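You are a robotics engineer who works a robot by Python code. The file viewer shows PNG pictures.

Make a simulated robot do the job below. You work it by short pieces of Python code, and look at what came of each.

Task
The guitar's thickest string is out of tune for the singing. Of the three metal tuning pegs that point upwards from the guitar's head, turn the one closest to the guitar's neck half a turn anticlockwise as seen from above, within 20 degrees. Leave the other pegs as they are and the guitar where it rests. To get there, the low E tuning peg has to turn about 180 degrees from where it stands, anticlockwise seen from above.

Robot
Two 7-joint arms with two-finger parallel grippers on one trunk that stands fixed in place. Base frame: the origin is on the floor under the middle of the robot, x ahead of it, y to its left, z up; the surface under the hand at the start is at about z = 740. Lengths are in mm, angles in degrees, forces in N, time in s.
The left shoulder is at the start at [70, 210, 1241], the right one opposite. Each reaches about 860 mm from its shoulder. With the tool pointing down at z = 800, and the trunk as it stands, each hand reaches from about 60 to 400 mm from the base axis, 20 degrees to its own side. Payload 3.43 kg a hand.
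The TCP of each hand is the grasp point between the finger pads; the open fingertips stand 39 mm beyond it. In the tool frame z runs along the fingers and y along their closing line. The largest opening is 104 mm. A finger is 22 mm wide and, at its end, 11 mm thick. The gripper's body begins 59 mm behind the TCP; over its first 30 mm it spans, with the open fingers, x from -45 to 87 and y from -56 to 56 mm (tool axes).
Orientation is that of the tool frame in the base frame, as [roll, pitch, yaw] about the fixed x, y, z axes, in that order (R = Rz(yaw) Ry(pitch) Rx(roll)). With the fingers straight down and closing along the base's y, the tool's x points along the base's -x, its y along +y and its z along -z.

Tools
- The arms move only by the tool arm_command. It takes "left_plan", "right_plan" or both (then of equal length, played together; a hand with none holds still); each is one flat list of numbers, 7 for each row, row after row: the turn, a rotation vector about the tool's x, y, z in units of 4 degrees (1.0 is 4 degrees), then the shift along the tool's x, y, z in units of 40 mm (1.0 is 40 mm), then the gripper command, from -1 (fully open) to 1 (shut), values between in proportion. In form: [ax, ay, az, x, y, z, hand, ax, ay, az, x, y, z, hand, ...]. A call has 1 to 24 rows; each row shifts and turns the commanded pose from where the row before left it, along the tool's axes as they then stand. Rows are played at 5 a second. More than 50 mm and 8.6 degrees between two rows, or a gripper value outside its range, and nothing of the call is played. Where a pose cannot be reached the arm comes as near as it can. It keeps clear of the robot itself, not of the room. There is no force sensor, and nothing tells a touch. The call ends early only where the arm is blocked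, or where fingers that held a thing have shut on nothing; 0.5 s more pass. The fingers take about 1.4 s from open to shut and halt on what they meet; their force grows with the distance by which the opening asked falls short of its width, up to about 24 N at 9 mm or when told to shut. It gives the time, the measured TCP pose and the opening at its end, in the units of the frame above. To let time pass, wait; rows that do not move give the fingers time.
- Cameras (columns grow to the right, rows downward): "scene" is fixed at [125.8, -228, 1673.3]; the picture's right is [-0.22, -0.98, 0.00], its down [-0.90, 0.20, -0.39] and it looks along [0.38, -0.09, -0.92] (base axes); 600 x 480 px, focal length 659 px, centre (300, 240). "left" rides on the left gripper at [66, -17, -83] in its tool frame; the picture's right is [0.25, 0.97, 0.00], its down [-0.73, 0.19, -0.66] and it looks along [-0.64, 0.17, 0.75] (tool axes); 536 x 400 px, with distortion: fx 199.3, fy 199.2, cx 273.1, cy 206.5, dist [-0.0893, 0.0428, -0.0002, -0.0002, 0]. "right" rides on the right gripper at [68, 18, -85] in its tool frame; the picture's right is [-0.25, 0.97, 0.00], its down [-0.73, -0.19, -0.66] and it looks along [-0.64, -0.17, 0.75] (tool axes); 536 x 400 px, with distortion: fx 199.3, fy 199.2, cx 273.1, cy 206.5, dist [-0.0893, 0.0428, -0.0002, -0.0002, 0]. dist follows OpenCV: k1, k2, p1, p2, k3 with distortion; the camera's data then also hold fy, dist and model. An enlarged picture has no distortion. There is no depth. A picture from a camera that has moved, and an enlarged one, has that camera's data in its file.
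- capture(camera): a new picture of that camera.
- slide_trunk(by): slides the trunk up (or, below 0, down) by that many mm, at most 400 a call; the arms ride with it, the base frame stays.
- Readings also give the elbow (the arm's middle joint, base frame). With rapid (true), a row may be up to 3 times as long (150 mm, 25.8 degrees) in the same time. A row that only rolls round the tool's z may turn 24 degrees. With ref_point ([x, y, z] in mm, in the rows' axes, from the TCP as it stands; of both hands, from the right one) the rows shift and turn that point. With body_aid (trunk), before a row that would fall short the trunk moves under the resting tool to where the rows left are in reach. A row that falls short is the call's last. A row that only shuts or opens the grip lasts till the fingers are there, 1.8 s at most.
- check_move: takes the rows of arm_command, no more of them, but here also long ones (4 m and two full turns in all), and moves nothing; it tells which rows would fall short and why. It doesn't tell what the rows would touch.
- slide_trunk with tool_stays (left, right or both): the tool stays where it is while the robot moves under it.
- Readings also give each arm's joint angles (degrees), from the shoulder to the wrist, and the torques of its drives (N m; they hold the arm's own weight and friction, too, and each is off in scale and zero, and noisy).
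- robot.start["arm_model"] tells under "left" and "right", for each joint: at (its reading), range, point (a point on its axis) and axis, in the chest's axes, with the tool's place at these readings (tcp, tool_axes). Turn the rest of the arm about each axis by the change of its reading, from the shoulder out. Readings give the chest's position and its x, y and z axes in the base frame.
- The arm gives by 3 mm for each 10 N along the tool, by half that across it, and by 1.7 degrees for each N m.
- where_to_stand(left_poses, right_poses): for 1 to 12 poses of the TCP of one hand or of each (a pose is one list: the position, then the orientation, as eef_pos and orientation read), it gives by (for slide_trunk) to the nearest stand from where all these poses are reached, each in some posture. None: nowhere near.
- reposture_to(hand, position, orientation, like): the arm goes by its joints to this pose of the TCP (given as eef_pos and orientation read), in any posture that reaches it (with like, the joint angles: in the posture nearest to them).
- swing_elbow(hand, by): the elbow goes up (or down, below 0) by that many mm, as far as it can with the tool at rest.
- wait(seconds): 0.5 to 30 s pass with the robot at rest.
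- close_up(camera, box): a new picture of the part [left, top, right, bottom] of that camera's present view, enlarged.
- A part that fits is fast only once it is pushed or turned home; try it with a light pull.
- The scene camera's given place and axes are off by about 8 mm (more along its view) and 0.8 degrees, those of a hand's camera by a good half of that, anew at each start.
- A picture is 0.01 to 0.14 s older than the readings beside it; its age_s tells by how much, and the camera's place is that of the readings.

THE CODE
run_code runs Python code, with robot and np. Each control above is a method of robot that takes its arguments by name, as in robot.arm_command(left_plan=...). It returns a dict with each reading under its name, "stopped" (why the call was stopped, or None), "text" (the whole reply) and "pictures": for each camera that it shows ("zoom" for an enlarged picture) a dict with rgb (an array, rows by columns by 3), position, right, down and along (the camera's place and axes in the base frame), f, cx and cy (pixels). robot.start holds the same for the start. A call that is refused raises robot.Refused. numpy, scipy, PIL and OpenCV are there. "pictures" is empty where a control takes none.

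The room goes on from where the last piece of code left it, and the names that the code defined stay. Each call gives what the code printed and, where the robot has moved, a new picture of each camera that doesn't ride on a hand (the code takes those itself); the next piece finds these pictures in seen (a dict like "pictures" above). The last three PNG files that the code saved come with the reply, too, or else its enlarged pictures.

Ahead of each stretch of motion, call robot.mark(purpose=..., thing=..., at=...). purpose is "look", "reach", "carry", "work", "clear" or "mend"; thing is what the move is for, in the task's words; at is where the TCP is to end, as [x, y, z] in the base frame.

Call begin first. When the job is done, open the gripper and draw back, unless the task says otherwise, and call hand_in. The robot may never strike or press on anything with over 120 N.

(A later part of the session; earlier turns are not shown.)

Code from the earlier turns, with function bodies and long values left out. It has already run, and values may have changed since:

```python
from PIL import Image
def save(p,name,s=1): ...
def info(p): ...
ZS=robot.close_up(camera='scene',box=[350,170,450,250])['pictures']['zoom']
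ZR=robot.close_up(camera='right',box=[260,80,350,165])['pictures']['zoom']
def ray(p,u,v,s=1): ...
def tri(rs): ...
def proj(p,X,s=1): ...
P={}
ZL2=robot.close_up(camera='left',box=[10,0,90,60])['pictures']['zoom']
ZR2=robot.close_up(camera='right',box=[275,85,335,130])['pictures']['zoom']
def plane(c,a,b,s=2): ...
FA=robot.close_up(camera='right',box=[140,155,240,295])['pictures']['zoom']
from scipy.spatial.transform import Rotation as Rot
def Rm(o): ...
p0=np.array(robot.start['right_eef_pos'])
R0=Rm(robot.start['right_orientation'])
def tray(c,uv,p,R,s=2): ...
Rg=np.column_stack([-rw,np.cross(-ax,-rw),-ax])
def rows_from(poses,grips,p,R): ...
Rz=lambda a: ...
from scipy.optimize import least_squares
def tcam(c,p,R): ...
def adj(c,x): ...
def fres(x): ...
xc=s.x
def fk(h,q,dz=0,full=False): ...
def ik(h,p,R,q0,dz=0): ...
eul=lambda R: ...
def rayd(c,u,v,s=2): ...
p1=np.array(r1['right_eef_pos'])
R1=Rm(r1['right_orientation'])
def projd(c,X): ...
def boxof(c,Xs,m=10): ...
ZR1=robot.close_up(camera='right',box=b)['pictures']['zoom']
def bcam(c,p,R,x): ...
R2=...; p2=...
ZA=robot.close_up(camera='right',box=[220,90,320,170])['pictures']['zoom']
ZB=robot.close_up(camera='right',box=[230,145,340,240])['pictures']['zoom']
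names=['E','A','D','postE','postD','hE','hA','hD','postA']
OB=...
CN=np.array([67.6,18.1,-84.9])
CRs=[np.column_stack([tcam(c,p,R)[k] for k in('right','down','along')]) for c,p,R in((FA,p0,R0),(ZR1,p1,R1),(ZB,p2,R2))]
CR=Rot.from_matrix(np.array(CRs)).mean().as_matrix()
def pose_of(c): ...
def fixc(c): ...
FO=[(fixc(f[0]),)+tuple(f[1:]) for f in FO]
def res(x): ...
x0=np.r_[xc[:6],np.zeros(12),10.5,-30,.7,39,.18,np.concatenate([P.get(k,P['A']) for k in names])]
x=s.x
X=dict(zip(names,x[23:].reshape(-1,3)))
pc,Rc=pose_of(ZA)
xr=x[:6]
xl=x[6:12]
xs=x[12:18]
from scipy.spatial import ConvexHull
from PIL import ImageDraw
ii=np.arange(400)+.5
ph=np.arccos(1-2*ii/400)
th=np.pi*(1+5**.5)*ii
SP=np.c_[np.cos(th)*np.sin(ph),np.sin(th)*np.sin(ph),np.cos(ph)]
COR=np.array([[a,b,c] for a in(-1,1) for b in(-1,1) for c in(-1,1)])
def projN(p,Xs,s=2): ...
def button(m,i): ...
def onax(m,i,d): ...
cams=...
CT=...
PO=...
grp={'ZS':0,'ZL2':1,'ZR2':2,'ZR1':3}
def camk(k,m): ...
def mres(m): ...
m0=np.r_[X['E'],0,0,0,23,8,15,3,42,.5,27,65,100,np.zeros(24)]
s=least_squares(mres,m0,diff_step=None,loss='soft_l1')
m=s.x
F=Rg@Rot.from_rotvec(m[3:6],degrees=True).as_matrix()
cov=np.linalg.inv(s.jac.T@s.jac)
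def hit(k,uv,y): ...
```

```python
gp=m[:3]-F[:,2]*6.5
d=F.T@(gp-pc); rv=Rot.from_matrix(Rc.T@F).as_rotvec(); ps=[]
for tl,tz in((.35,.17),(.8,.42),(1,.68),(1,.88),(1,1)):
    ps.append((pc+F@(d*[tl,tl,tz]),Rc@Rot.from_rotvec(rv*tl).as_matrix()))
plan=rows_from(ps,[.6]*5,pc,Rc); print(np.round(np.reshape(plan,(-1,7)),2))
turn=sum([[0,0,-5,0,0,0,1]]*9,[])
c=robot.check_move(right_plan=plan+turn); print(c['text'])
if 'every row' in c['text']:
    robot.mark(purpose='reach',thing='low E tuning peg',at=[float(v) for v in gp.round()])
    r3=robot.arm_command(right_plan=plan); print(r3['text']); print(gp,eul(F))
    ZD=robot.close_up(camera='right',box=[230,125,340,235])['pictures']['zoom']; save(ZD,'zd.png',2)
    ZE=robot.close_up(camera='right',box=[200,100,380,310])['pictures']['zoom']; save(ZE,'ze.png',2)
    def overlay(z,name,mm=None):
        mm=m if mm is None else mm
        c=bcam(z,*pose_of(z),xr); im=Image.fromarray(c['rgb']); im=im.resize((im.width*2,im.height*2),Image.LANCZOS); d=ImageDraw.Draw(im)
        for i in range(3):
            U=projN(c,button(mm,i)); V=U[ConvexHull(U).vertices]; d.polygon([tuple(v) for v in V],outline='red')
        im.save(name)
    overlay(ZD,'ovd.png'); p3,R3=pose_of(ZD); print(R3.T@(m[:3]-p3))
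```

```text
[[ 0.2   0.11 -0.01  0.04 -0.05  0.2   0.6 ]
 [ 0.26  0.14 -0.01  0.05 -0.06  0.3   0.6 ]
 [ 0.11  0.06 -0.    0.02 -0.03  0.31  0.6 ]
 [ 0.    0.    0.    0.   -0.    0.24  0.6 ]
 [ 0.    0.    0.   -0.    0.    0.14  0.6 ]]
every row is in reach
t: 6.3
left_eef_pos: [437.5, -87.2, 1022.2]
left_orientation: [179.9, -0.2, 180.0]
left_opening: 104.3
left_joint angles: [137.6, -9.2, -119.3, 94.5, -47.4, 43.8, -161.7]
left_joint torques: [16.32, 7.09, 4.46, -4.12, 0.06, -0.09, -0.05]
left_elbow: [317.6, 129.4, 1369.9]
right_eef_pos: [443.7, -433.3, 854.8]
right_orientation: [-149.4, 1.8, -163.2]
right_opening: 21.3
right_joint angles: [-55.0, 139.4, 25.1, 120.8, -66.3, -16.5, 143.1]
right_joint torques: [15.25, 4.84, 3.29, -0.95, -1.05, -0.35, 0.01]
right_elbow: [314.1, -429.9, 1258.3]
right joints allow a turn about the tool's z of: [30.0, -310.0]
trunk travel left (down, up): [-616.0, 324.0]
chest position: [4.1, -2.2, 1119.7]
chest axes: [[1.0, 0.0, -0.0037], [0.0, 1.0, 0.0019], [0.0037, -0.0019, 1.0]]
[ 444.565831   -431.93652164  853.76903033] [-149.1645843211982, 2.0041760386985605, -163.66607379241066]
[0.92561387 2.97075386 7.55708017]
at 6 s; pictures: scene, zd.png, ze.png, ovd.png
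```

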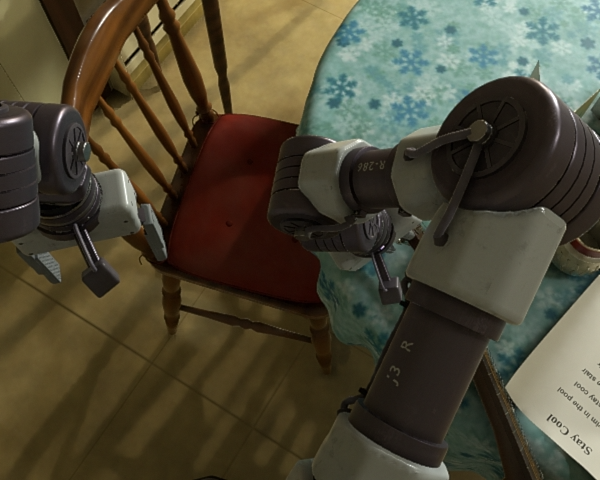

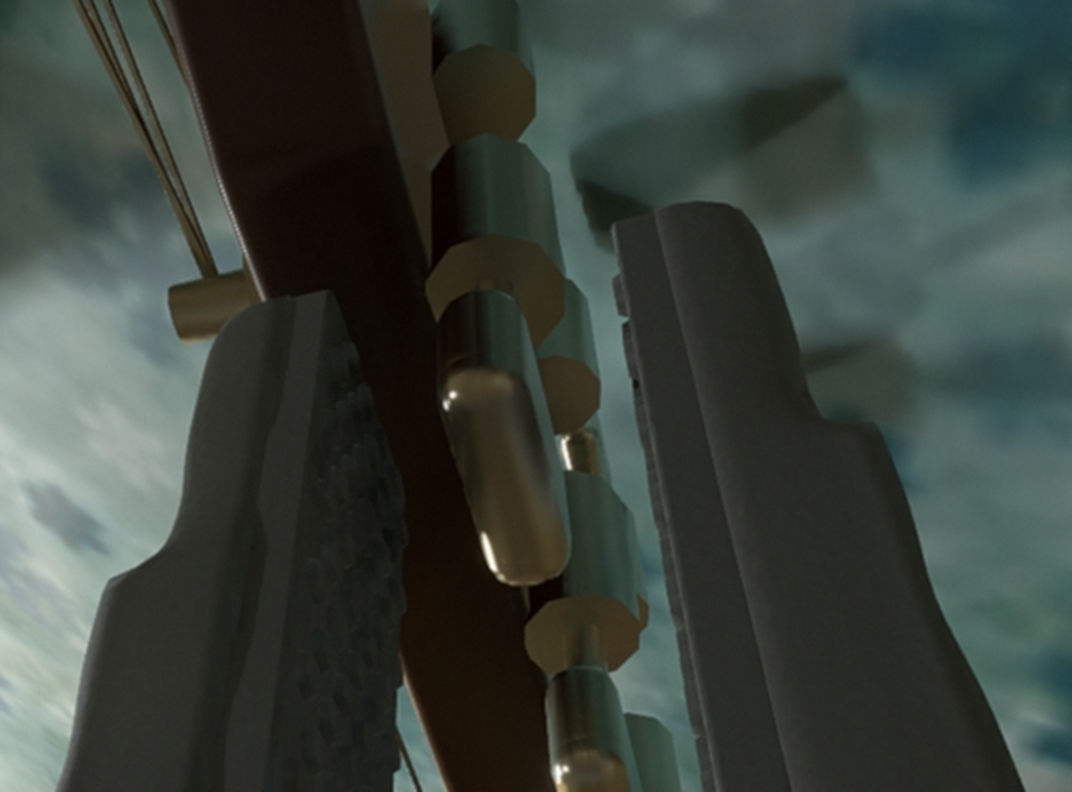

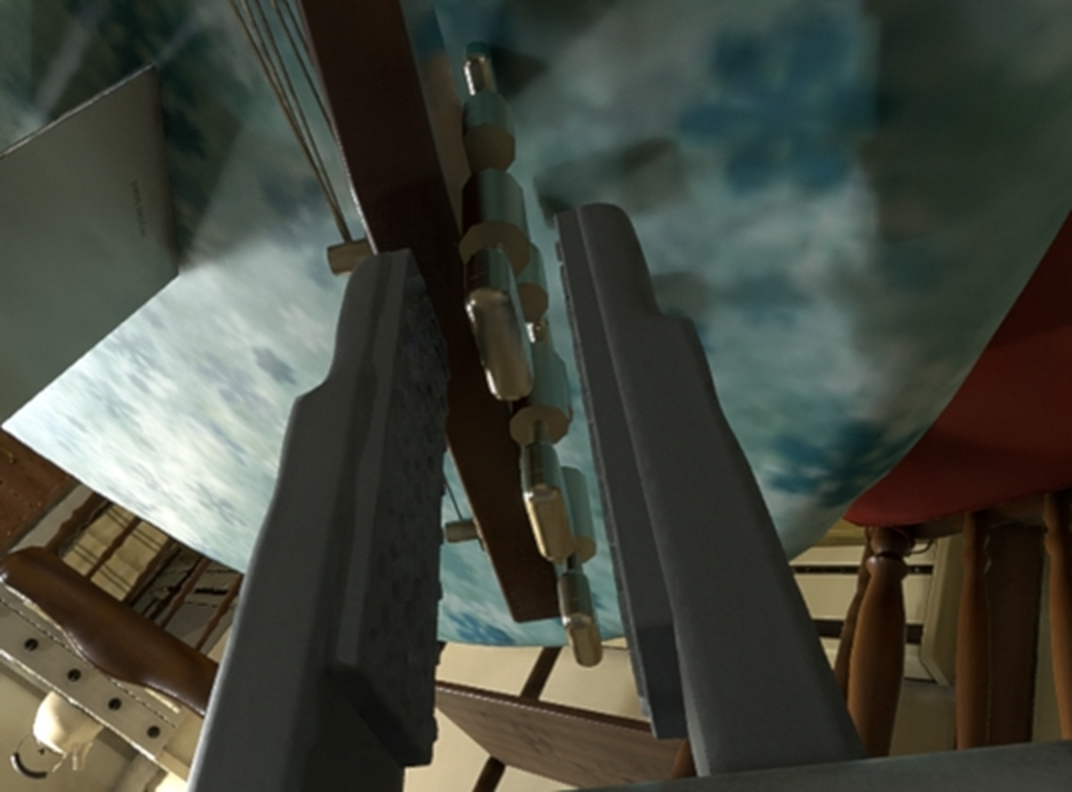

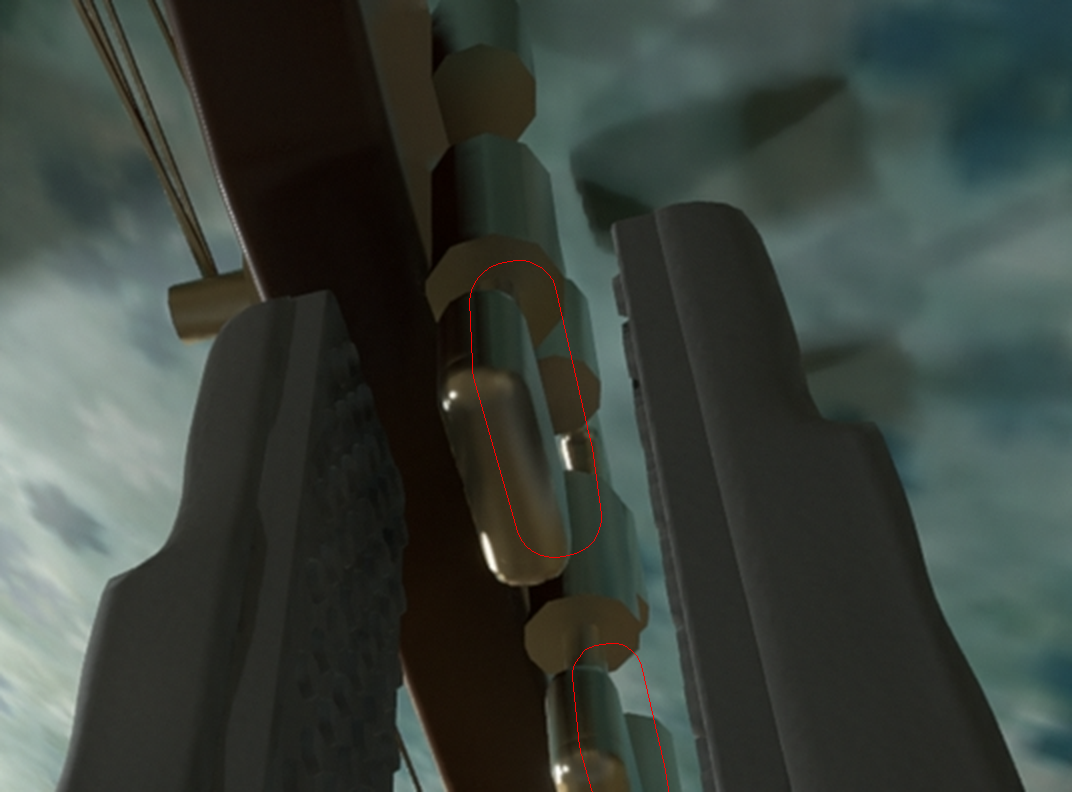

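```python
ZF=robot.close_up(camera='right',box=[255,195,335,282])['pictures']['zoom']; save(ZF,'zf.png',2)
ZG=robot.close_up(camera='right',box=[245,135,320,215])['pictures']['zoom']
a=np.clip((ZG['rgb']/255.)**.6*255*1.15,0,255).astype(np.uint8); Image.fromarray(a).resize((1072,792),Image.LANCZOS).save('zg.png')
```

```text
at 6 s; pictures: zf.png, zg.png
```

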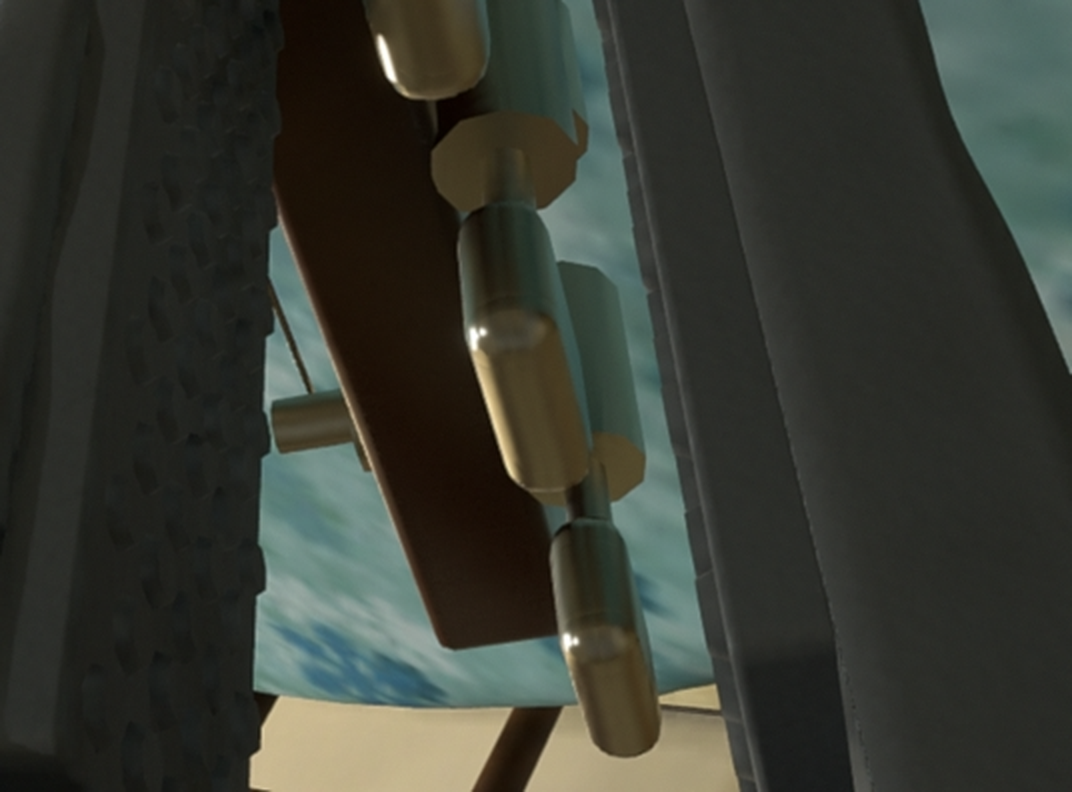

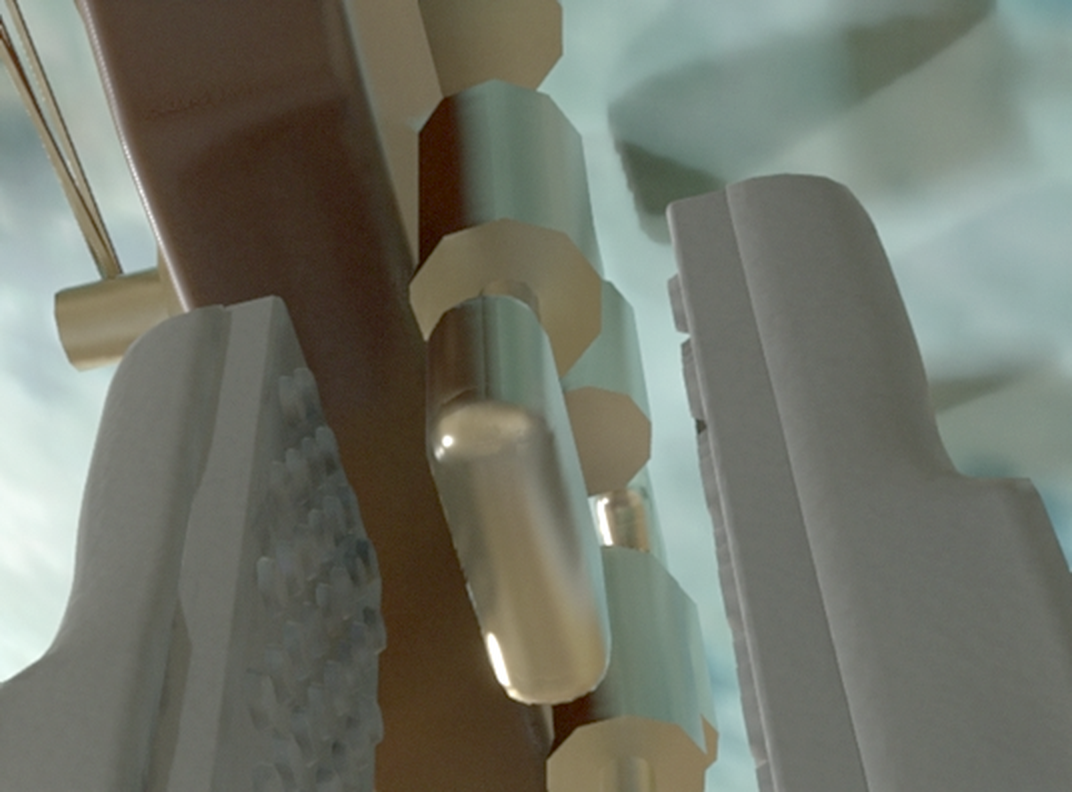

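```python
for k,z in(('ZD',ZD),('ZF',ZF),('ZG',ZG)): cams[k]=bcam(z,*pose_of(z),xr); grp[k]=4
CT[('ZG',0)]=[(427,350),(443,312),(490,295),(533,312),(560,385),(598,545),(610,650),(596,688),(550,704),(508,692),(468,585),(428,450)]
CT[('ZF',1)]=[(458,250),(470,213),(505,200),(540,216),(565,300),(589,455),(579,483),(545,493),(512,480),(487,415),(467,340)]
CT[('ZF',2)]=[(551,555),(560,528),(590,518),(620,533),(640,610),(661,722),(654,746),(625,757),(596,745),(560,640)]
PO+=[('ZG',0,0,(506,305)),('ZF',1,0,(504,163)),('ZD',0,1,(485,97))]
def mres(m):
    out=[]
    for (k,i),L in CT.items():
        E=ConvexHull(projN(camk(k,m),button(m,i))).equations
        out+=list((np.array(L)@E[:,:2].T+E[:,2]).max(1)/1.5)
    for k,i,j,uv in PO: out+=list((proj(camk(k,m),onax(m,i,m[12+j]),2)-uv)/3)
    return np.r_[out,m[15:]/np.array([5]*3+[.5]*3+[3]*3+[.4]*3+([1.3]*3+[.2]*3)*3)]
s=least_squares(mres,np.r_[m[:39],np.zeros(6)],loss='soft_l1'); m=s.x
print(m[:15].round(2)); print(m[15:].reshape(5,6).round(2)); print(np.sqrt(np.mean(s.fun**2)))
F=Rg@Rot.from_rotvec(m[3:6],degrees=True).as_matrix()
# true tool pose from the fitted camera
ct=adj(fixc(ZG),xr); cb=camk('ZG',m); M=lambda c:np.column_stack([c[k] for k in('right','down','along')])
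Rt=M(cb)@M(ct).T; pt=cb['position']-Rt@ct['position']
print('peg top in tool',(Rt.T@(m[:3]-pt)).round(2),'rot',Rot.from_matrix(Rt.T@F).as_rotvec(degrees=True).round(2))
w,zb,b,zt,k_=x[18:23]
for sd,uv in((-1,(279,296)),(1,(669,205))): print(proj(ct,(w,sd*(21.3/2+b),zt-k_*(103.9-21.3)),2),uv)
```

```text
[ 445.4  -434.86  848.57    2.49    1.34    0.12   20.71    6.78   14.93    2.93   42.02    0.06   28.61   75.09  104.29]
[[ 3.85  0.8  -6.04 -0.04  0.08 -0.23]
 [-0.52  1.89  4.93  0.08  0.28  0.1 ]
 [-0.93 -0.12  0.54  0.01  0.09 -0.04]
 [ 0.24  1.8  -0.46  0.05  0.07 -0.11]
 [-1.41  1.3  -2.52  0.04  0.01  0.09]]
0.8278353934418128
peg top in tool [0.14 0.2  5.81] rot [0.32 0.22 0.54]
[277.45226165 298.23078324] (279, 296)
[669.63086666 205.42583681] (669, 205)
at 6 s; pictures: none, as the robot has not moved
```

```python
robot.mark(purpose='reach',thing='low E tuning peg',at=[float(v) for v in gp.round()])
r4=robot.arm_command(right_plan=[0,0,0,0,0,0,1]); print(r4['text'])
ZH=robot.close_up(camera='right',box=[200,100,380,310])['pictures']['zoom']; save(ZH,'zh.png',2)
```

```text
t: 7.1
left_eef_pos: [437.5, -87.4, 1022.2]
left_orientation: [179.9, -0.2, 180.0]
left_opening: 104.3
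left_joint angles: [137.6, -9.2, -119.3, 94.5, -47.4, 43.8, -161.7]
left_joint torques: [16.37, 6.75, 4.34, -4.0, 0.07, -0.14, -0.01]
left_elbow: [317.6, 129.4, 1369.9]
right_eef_pos: [444.0, -433.2, 854.6]
right_orientation: [-149.4, 1.7, -163.2]
right_opening: 7.1
right_joint angles: [-55.1, 139.5, 25.1, 120.8, -66.4, -16.6, 143.2]
right_joint torques: [14.77, 5.5, 3.48, -0.85, -1.16, -0.21, 0.06]
right_elbow: [313.6, -426.7, 1258.0]
right joints allow a turn about the tool's z of: [30.0, -310.0]
trunk travel left (down, up): [-616.0, 324.0]
chest position: [4.1, -2.3, 1119.7]
chest axes: [[1.0, 0.0, -0.0038], [0.0, 1.0, 0.0019], [0.0038, -0.0019, 1.0]]
at 7 s; pictures: scene, zh.png
```

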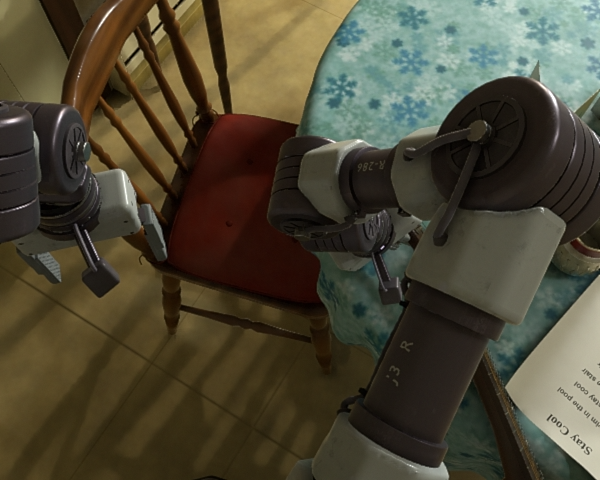

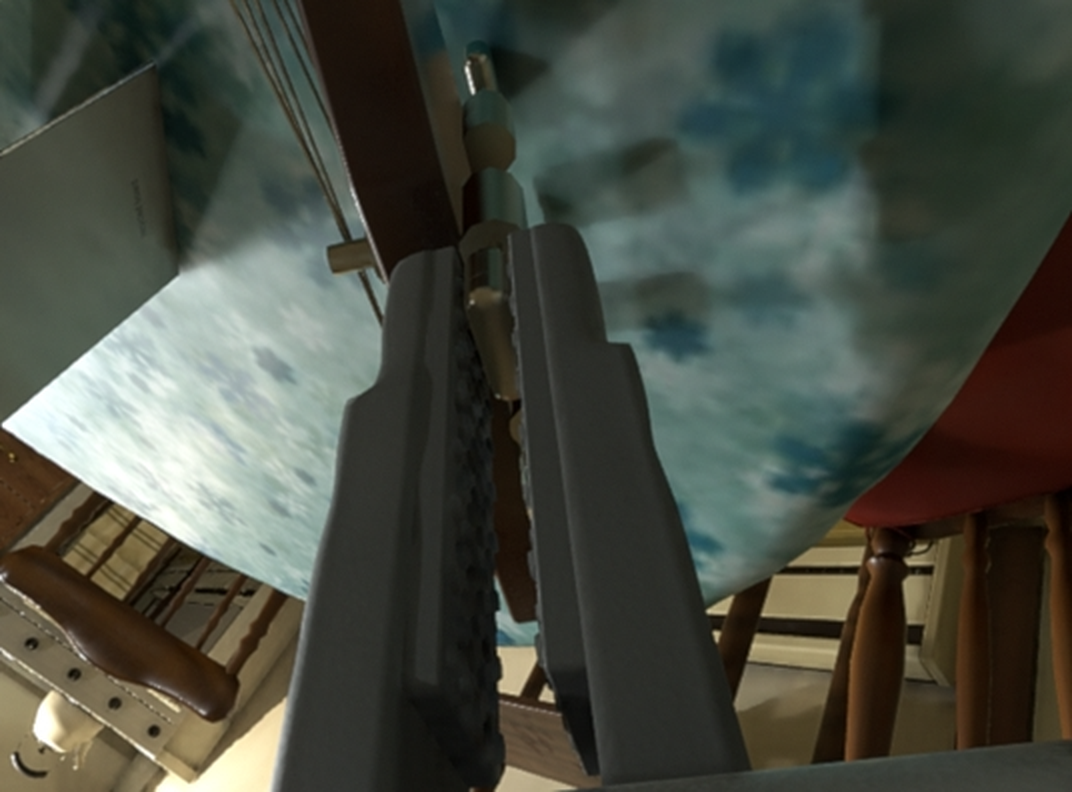

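```python
robot.mark(purpose='work',thing='low E tuning peg',at=[float(v) for v in gp.round()])
roll=lambda L:sum([[0,0,-a/4,0,0,0,1] for a in L],[])
r5=robot.arm_command(right_plan=roll([7,12,15,15,15,15,11]))
sh=lambda r:print({k:v for k,v in r.items() if k.startswith('right') or k in('stopped','t')})
sh(r5)
ZI=robot.close_up(camera='right',box=[170,80,410,310])['pictures']['zoom']; save(ZI,'zi.png',2)
if r5['stopped'] is None and 4<r5['right_opening']<8.6:
    r6=robot.arm_command(right_plan=roll([11,15,15,15,15,12,7])); sh(r6)
    ZJ=robot.close_up(camera='right',box=[170,60,410,310])['pictures']['zoom']; save(ZJ,'zj.png',2)
    print(Rot.from_matrix(Rm(r4['right_orientation']).T@Rm(r5['right_orientation'])).as_rotvec(degrees=True),Rot.from_matrix(Rm(r5['right_orientation']).T@Rm(r6['right_orientation'])).as_rotvec(degrees=True))
```

```text
{'stopped': None, 't': 8.9, 'right_eef_pos': [444.0, -433.3, 854.9], 'right_orientation': [-178.1, -30.8, -74.4], 'right_opening': 7.0, 'right_joint angles': [-54.7, 140.7, 23.6, 120.9, -65.0, -16.4, 53.8], 'right_joint torques': [14.43, 4.75, 2.94, 0.05, -0.89, 0.18, 0.03], 'right_elbow': [316.3, -423.9, 1261.1], "right joints allow a turn about the tool's z of": [120.0, -220.0]}
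{'stopped': None, 't': 10.7, 'right_eef_pos': [444.2, -433.2, 854.7], 'right_orientation': [149.1, -1.6, 16.6], 'right_opening': 7.0, 'right_joint angles': [-55.6, 139.4, 25.7, 120.7, -67.0, -16.9, -36.5], 'right_joint torques': [14.68, 4.12, 2.61, -0.37, -1.46, 0.21, 0.05], 'right_elbow': [313.2, -430.6, 1255.1], "right joints allow a turn about the tool's z of": [210.0, -130.0]}
[  0.03623101   0.30992689 -89.83958947] [ -0.07779112   0.05633992 -90.03941087]
at 11 s; pictures: scene, zi.png, zj.png
```

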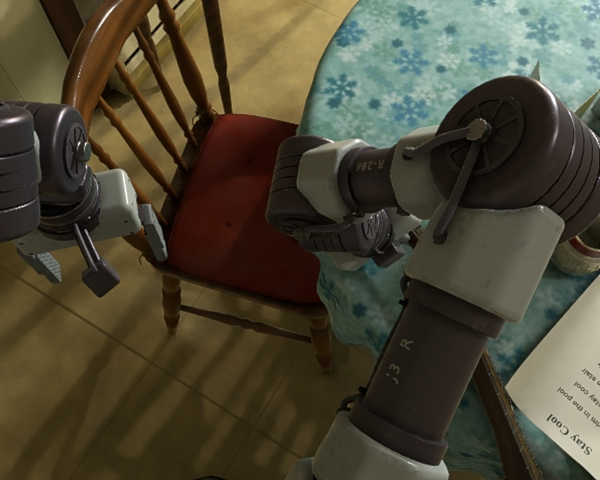

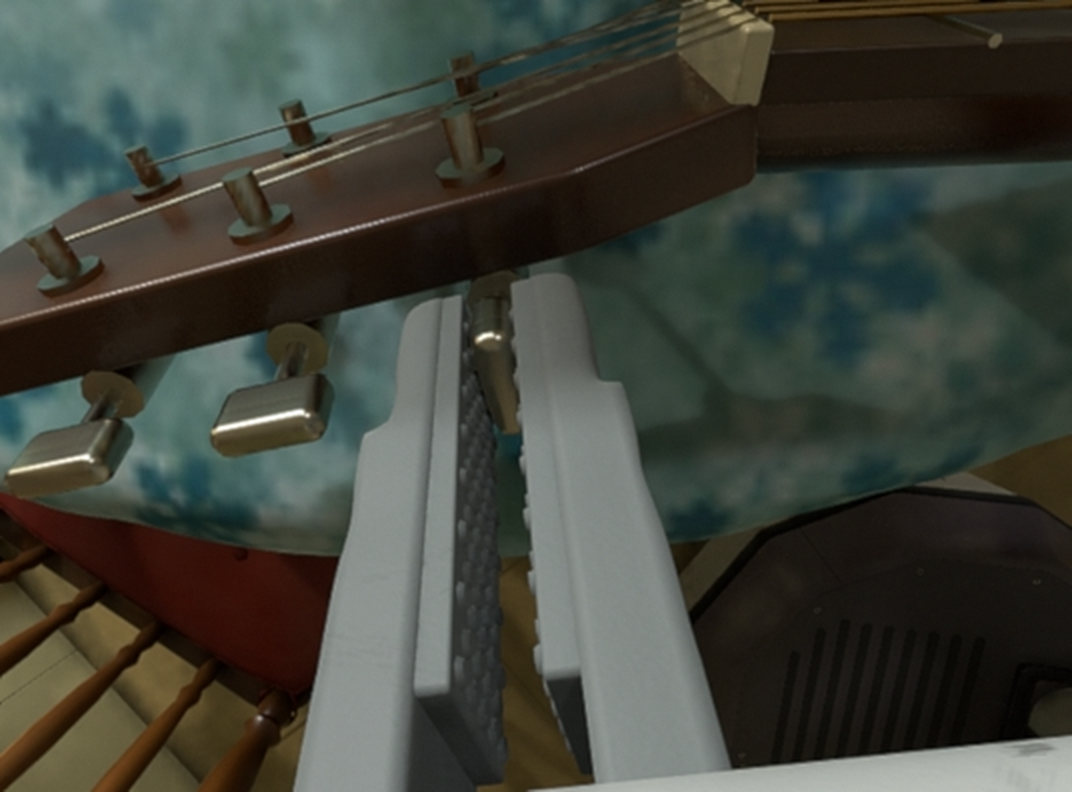

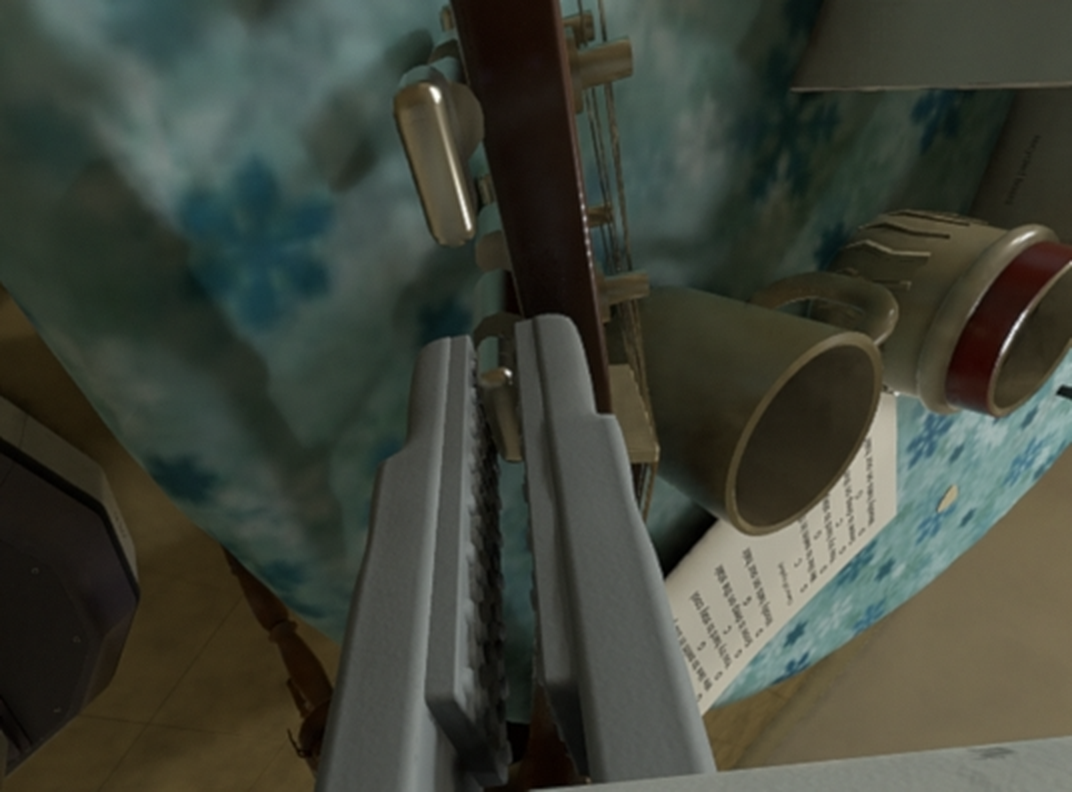

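```python
p6=np.array(r6['right_eef_pos']); R6=Rm(r6['right_orientation']); up=-R6[:,2]; Z=np.array([0,0,1.])
ps=[(p6,R6)]+[(p6+up*a+Z*b,R6) for a,b in((10,0),(28,0),(48,5),(62,22),(68,48),(70,70),(70,82))]
plan=rows_from(ps,[.5,.5,.5,.2,-.2,-.6,-1,-1],p6,R6)
c=robot.check_move(right_plan=plan); print(c['text'])
if 'every row' in c['text']:
    robot.mark(purpose='clear',thing='low E tuning peg',at=[float(v) for v in ps[-1][0].round()])
    r7=robot.arm_command(right_plan=plan); sh(r7)
    C7=robot.capture(camera='right')['pictures']['right']; save(C7,'r7.png',2)
    b=boxof(C7,[onax(m,i,0) for i in range(3)],32); print(b)
    ZK=robot.close_up(camera='right',box=b)['pictures']['zoom']; overlay(ZK,'zk.png')
    ZS2=robot.close_up(camera='scene',box=[350,170,450,250])['pictures']['zoom']; save(ZS2,'zs2.png',2)
```

```text
every row is in reach
{'stopped': None, 't': 13.2, 'right_eef_pos': [432.2, -398.8, 996.7], 'right_orientation': [149.5, -2.0, 16.4], 'right_opening': 103.7, 'right_joint angles': [-33.3, 142.8, 30.6, 128.0, -76.0, 4.1, -36.1], 'right_joint torques': [12.46, 6.86, 3.7, -2.56, -1.27, -0.32, 0.08], 'right_elbow': [251.0, -415.0, 1349.8], "right joints allow a turn about the tool's z of": [200.0, -130.0]}
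[173, 11, 269, 161]
at 13 s; pictures: scene, r7.png, zk.png, zs2.png
```

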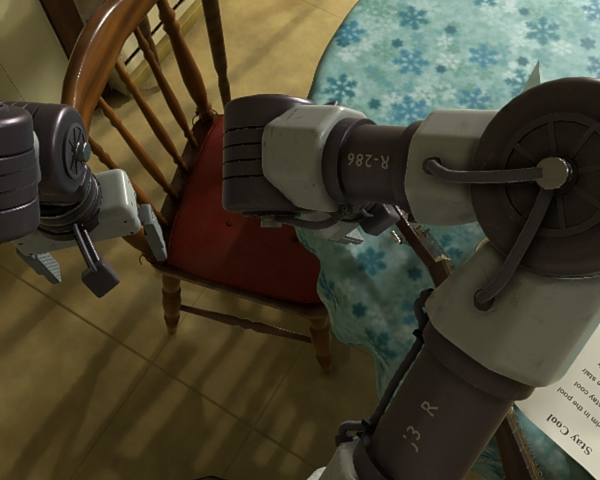

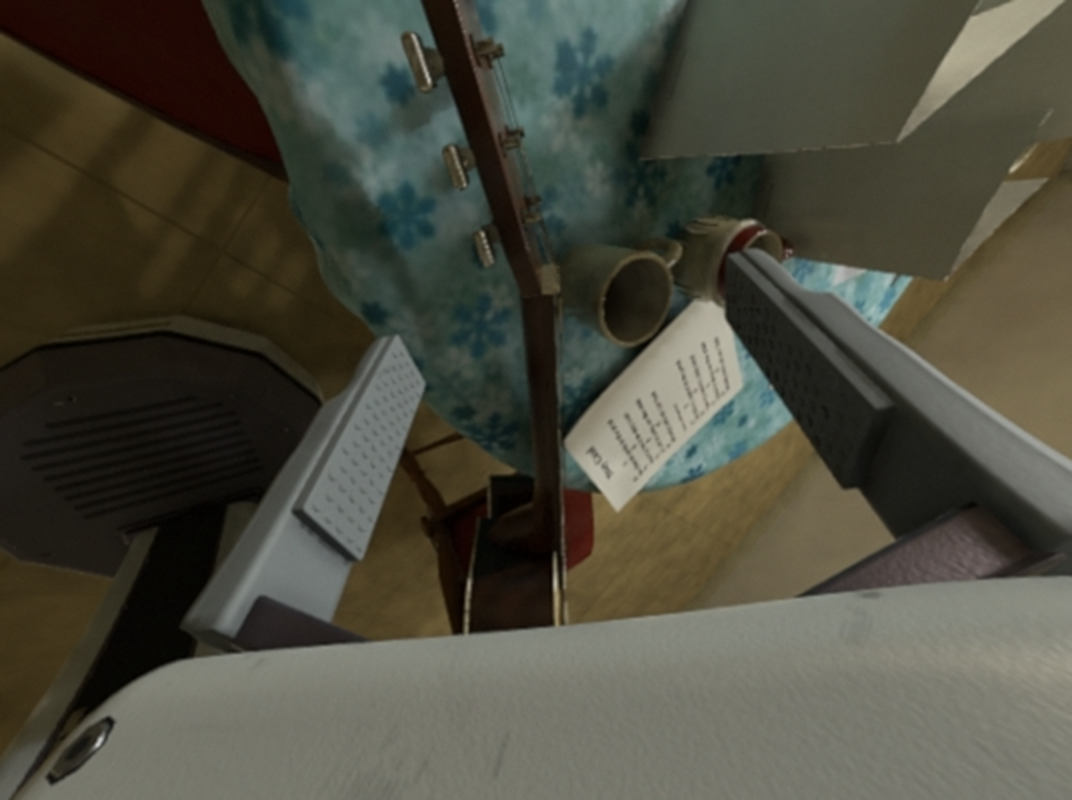

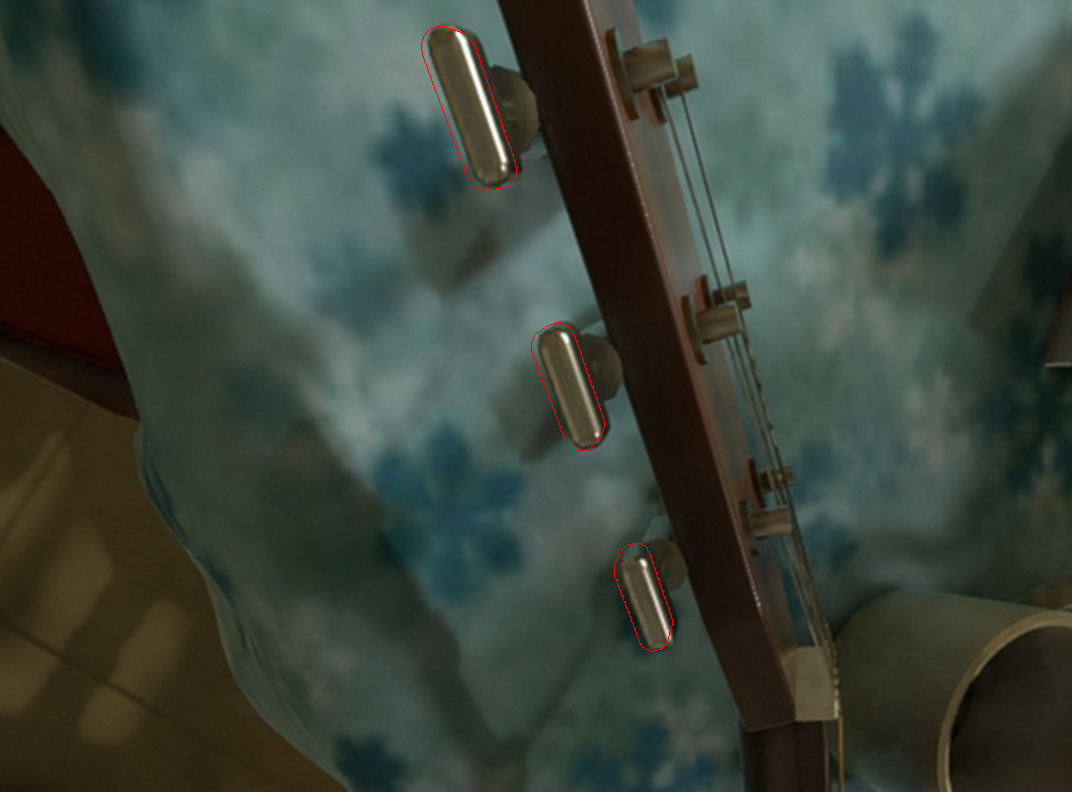

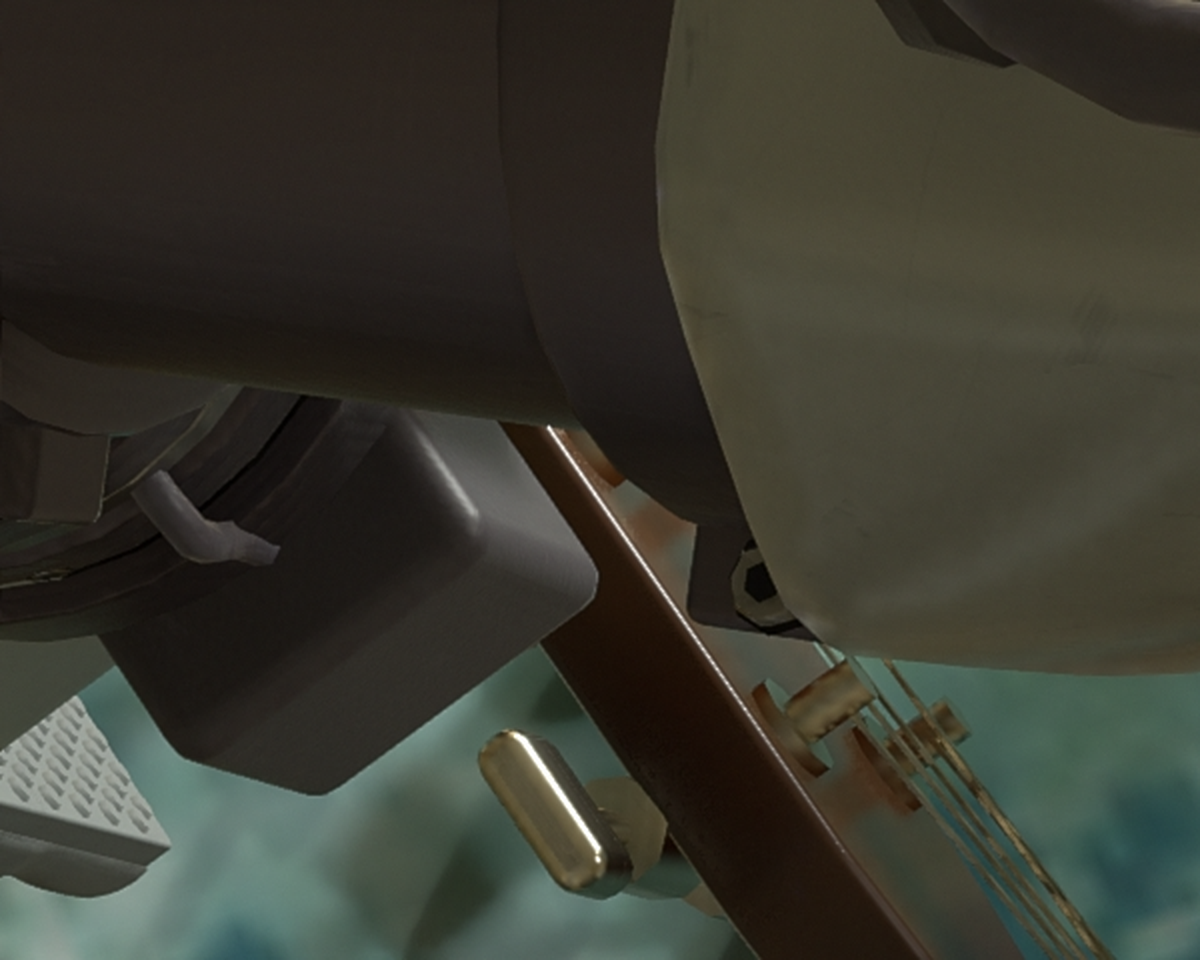

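Request:
hand_in()

```text
Handed in.
```

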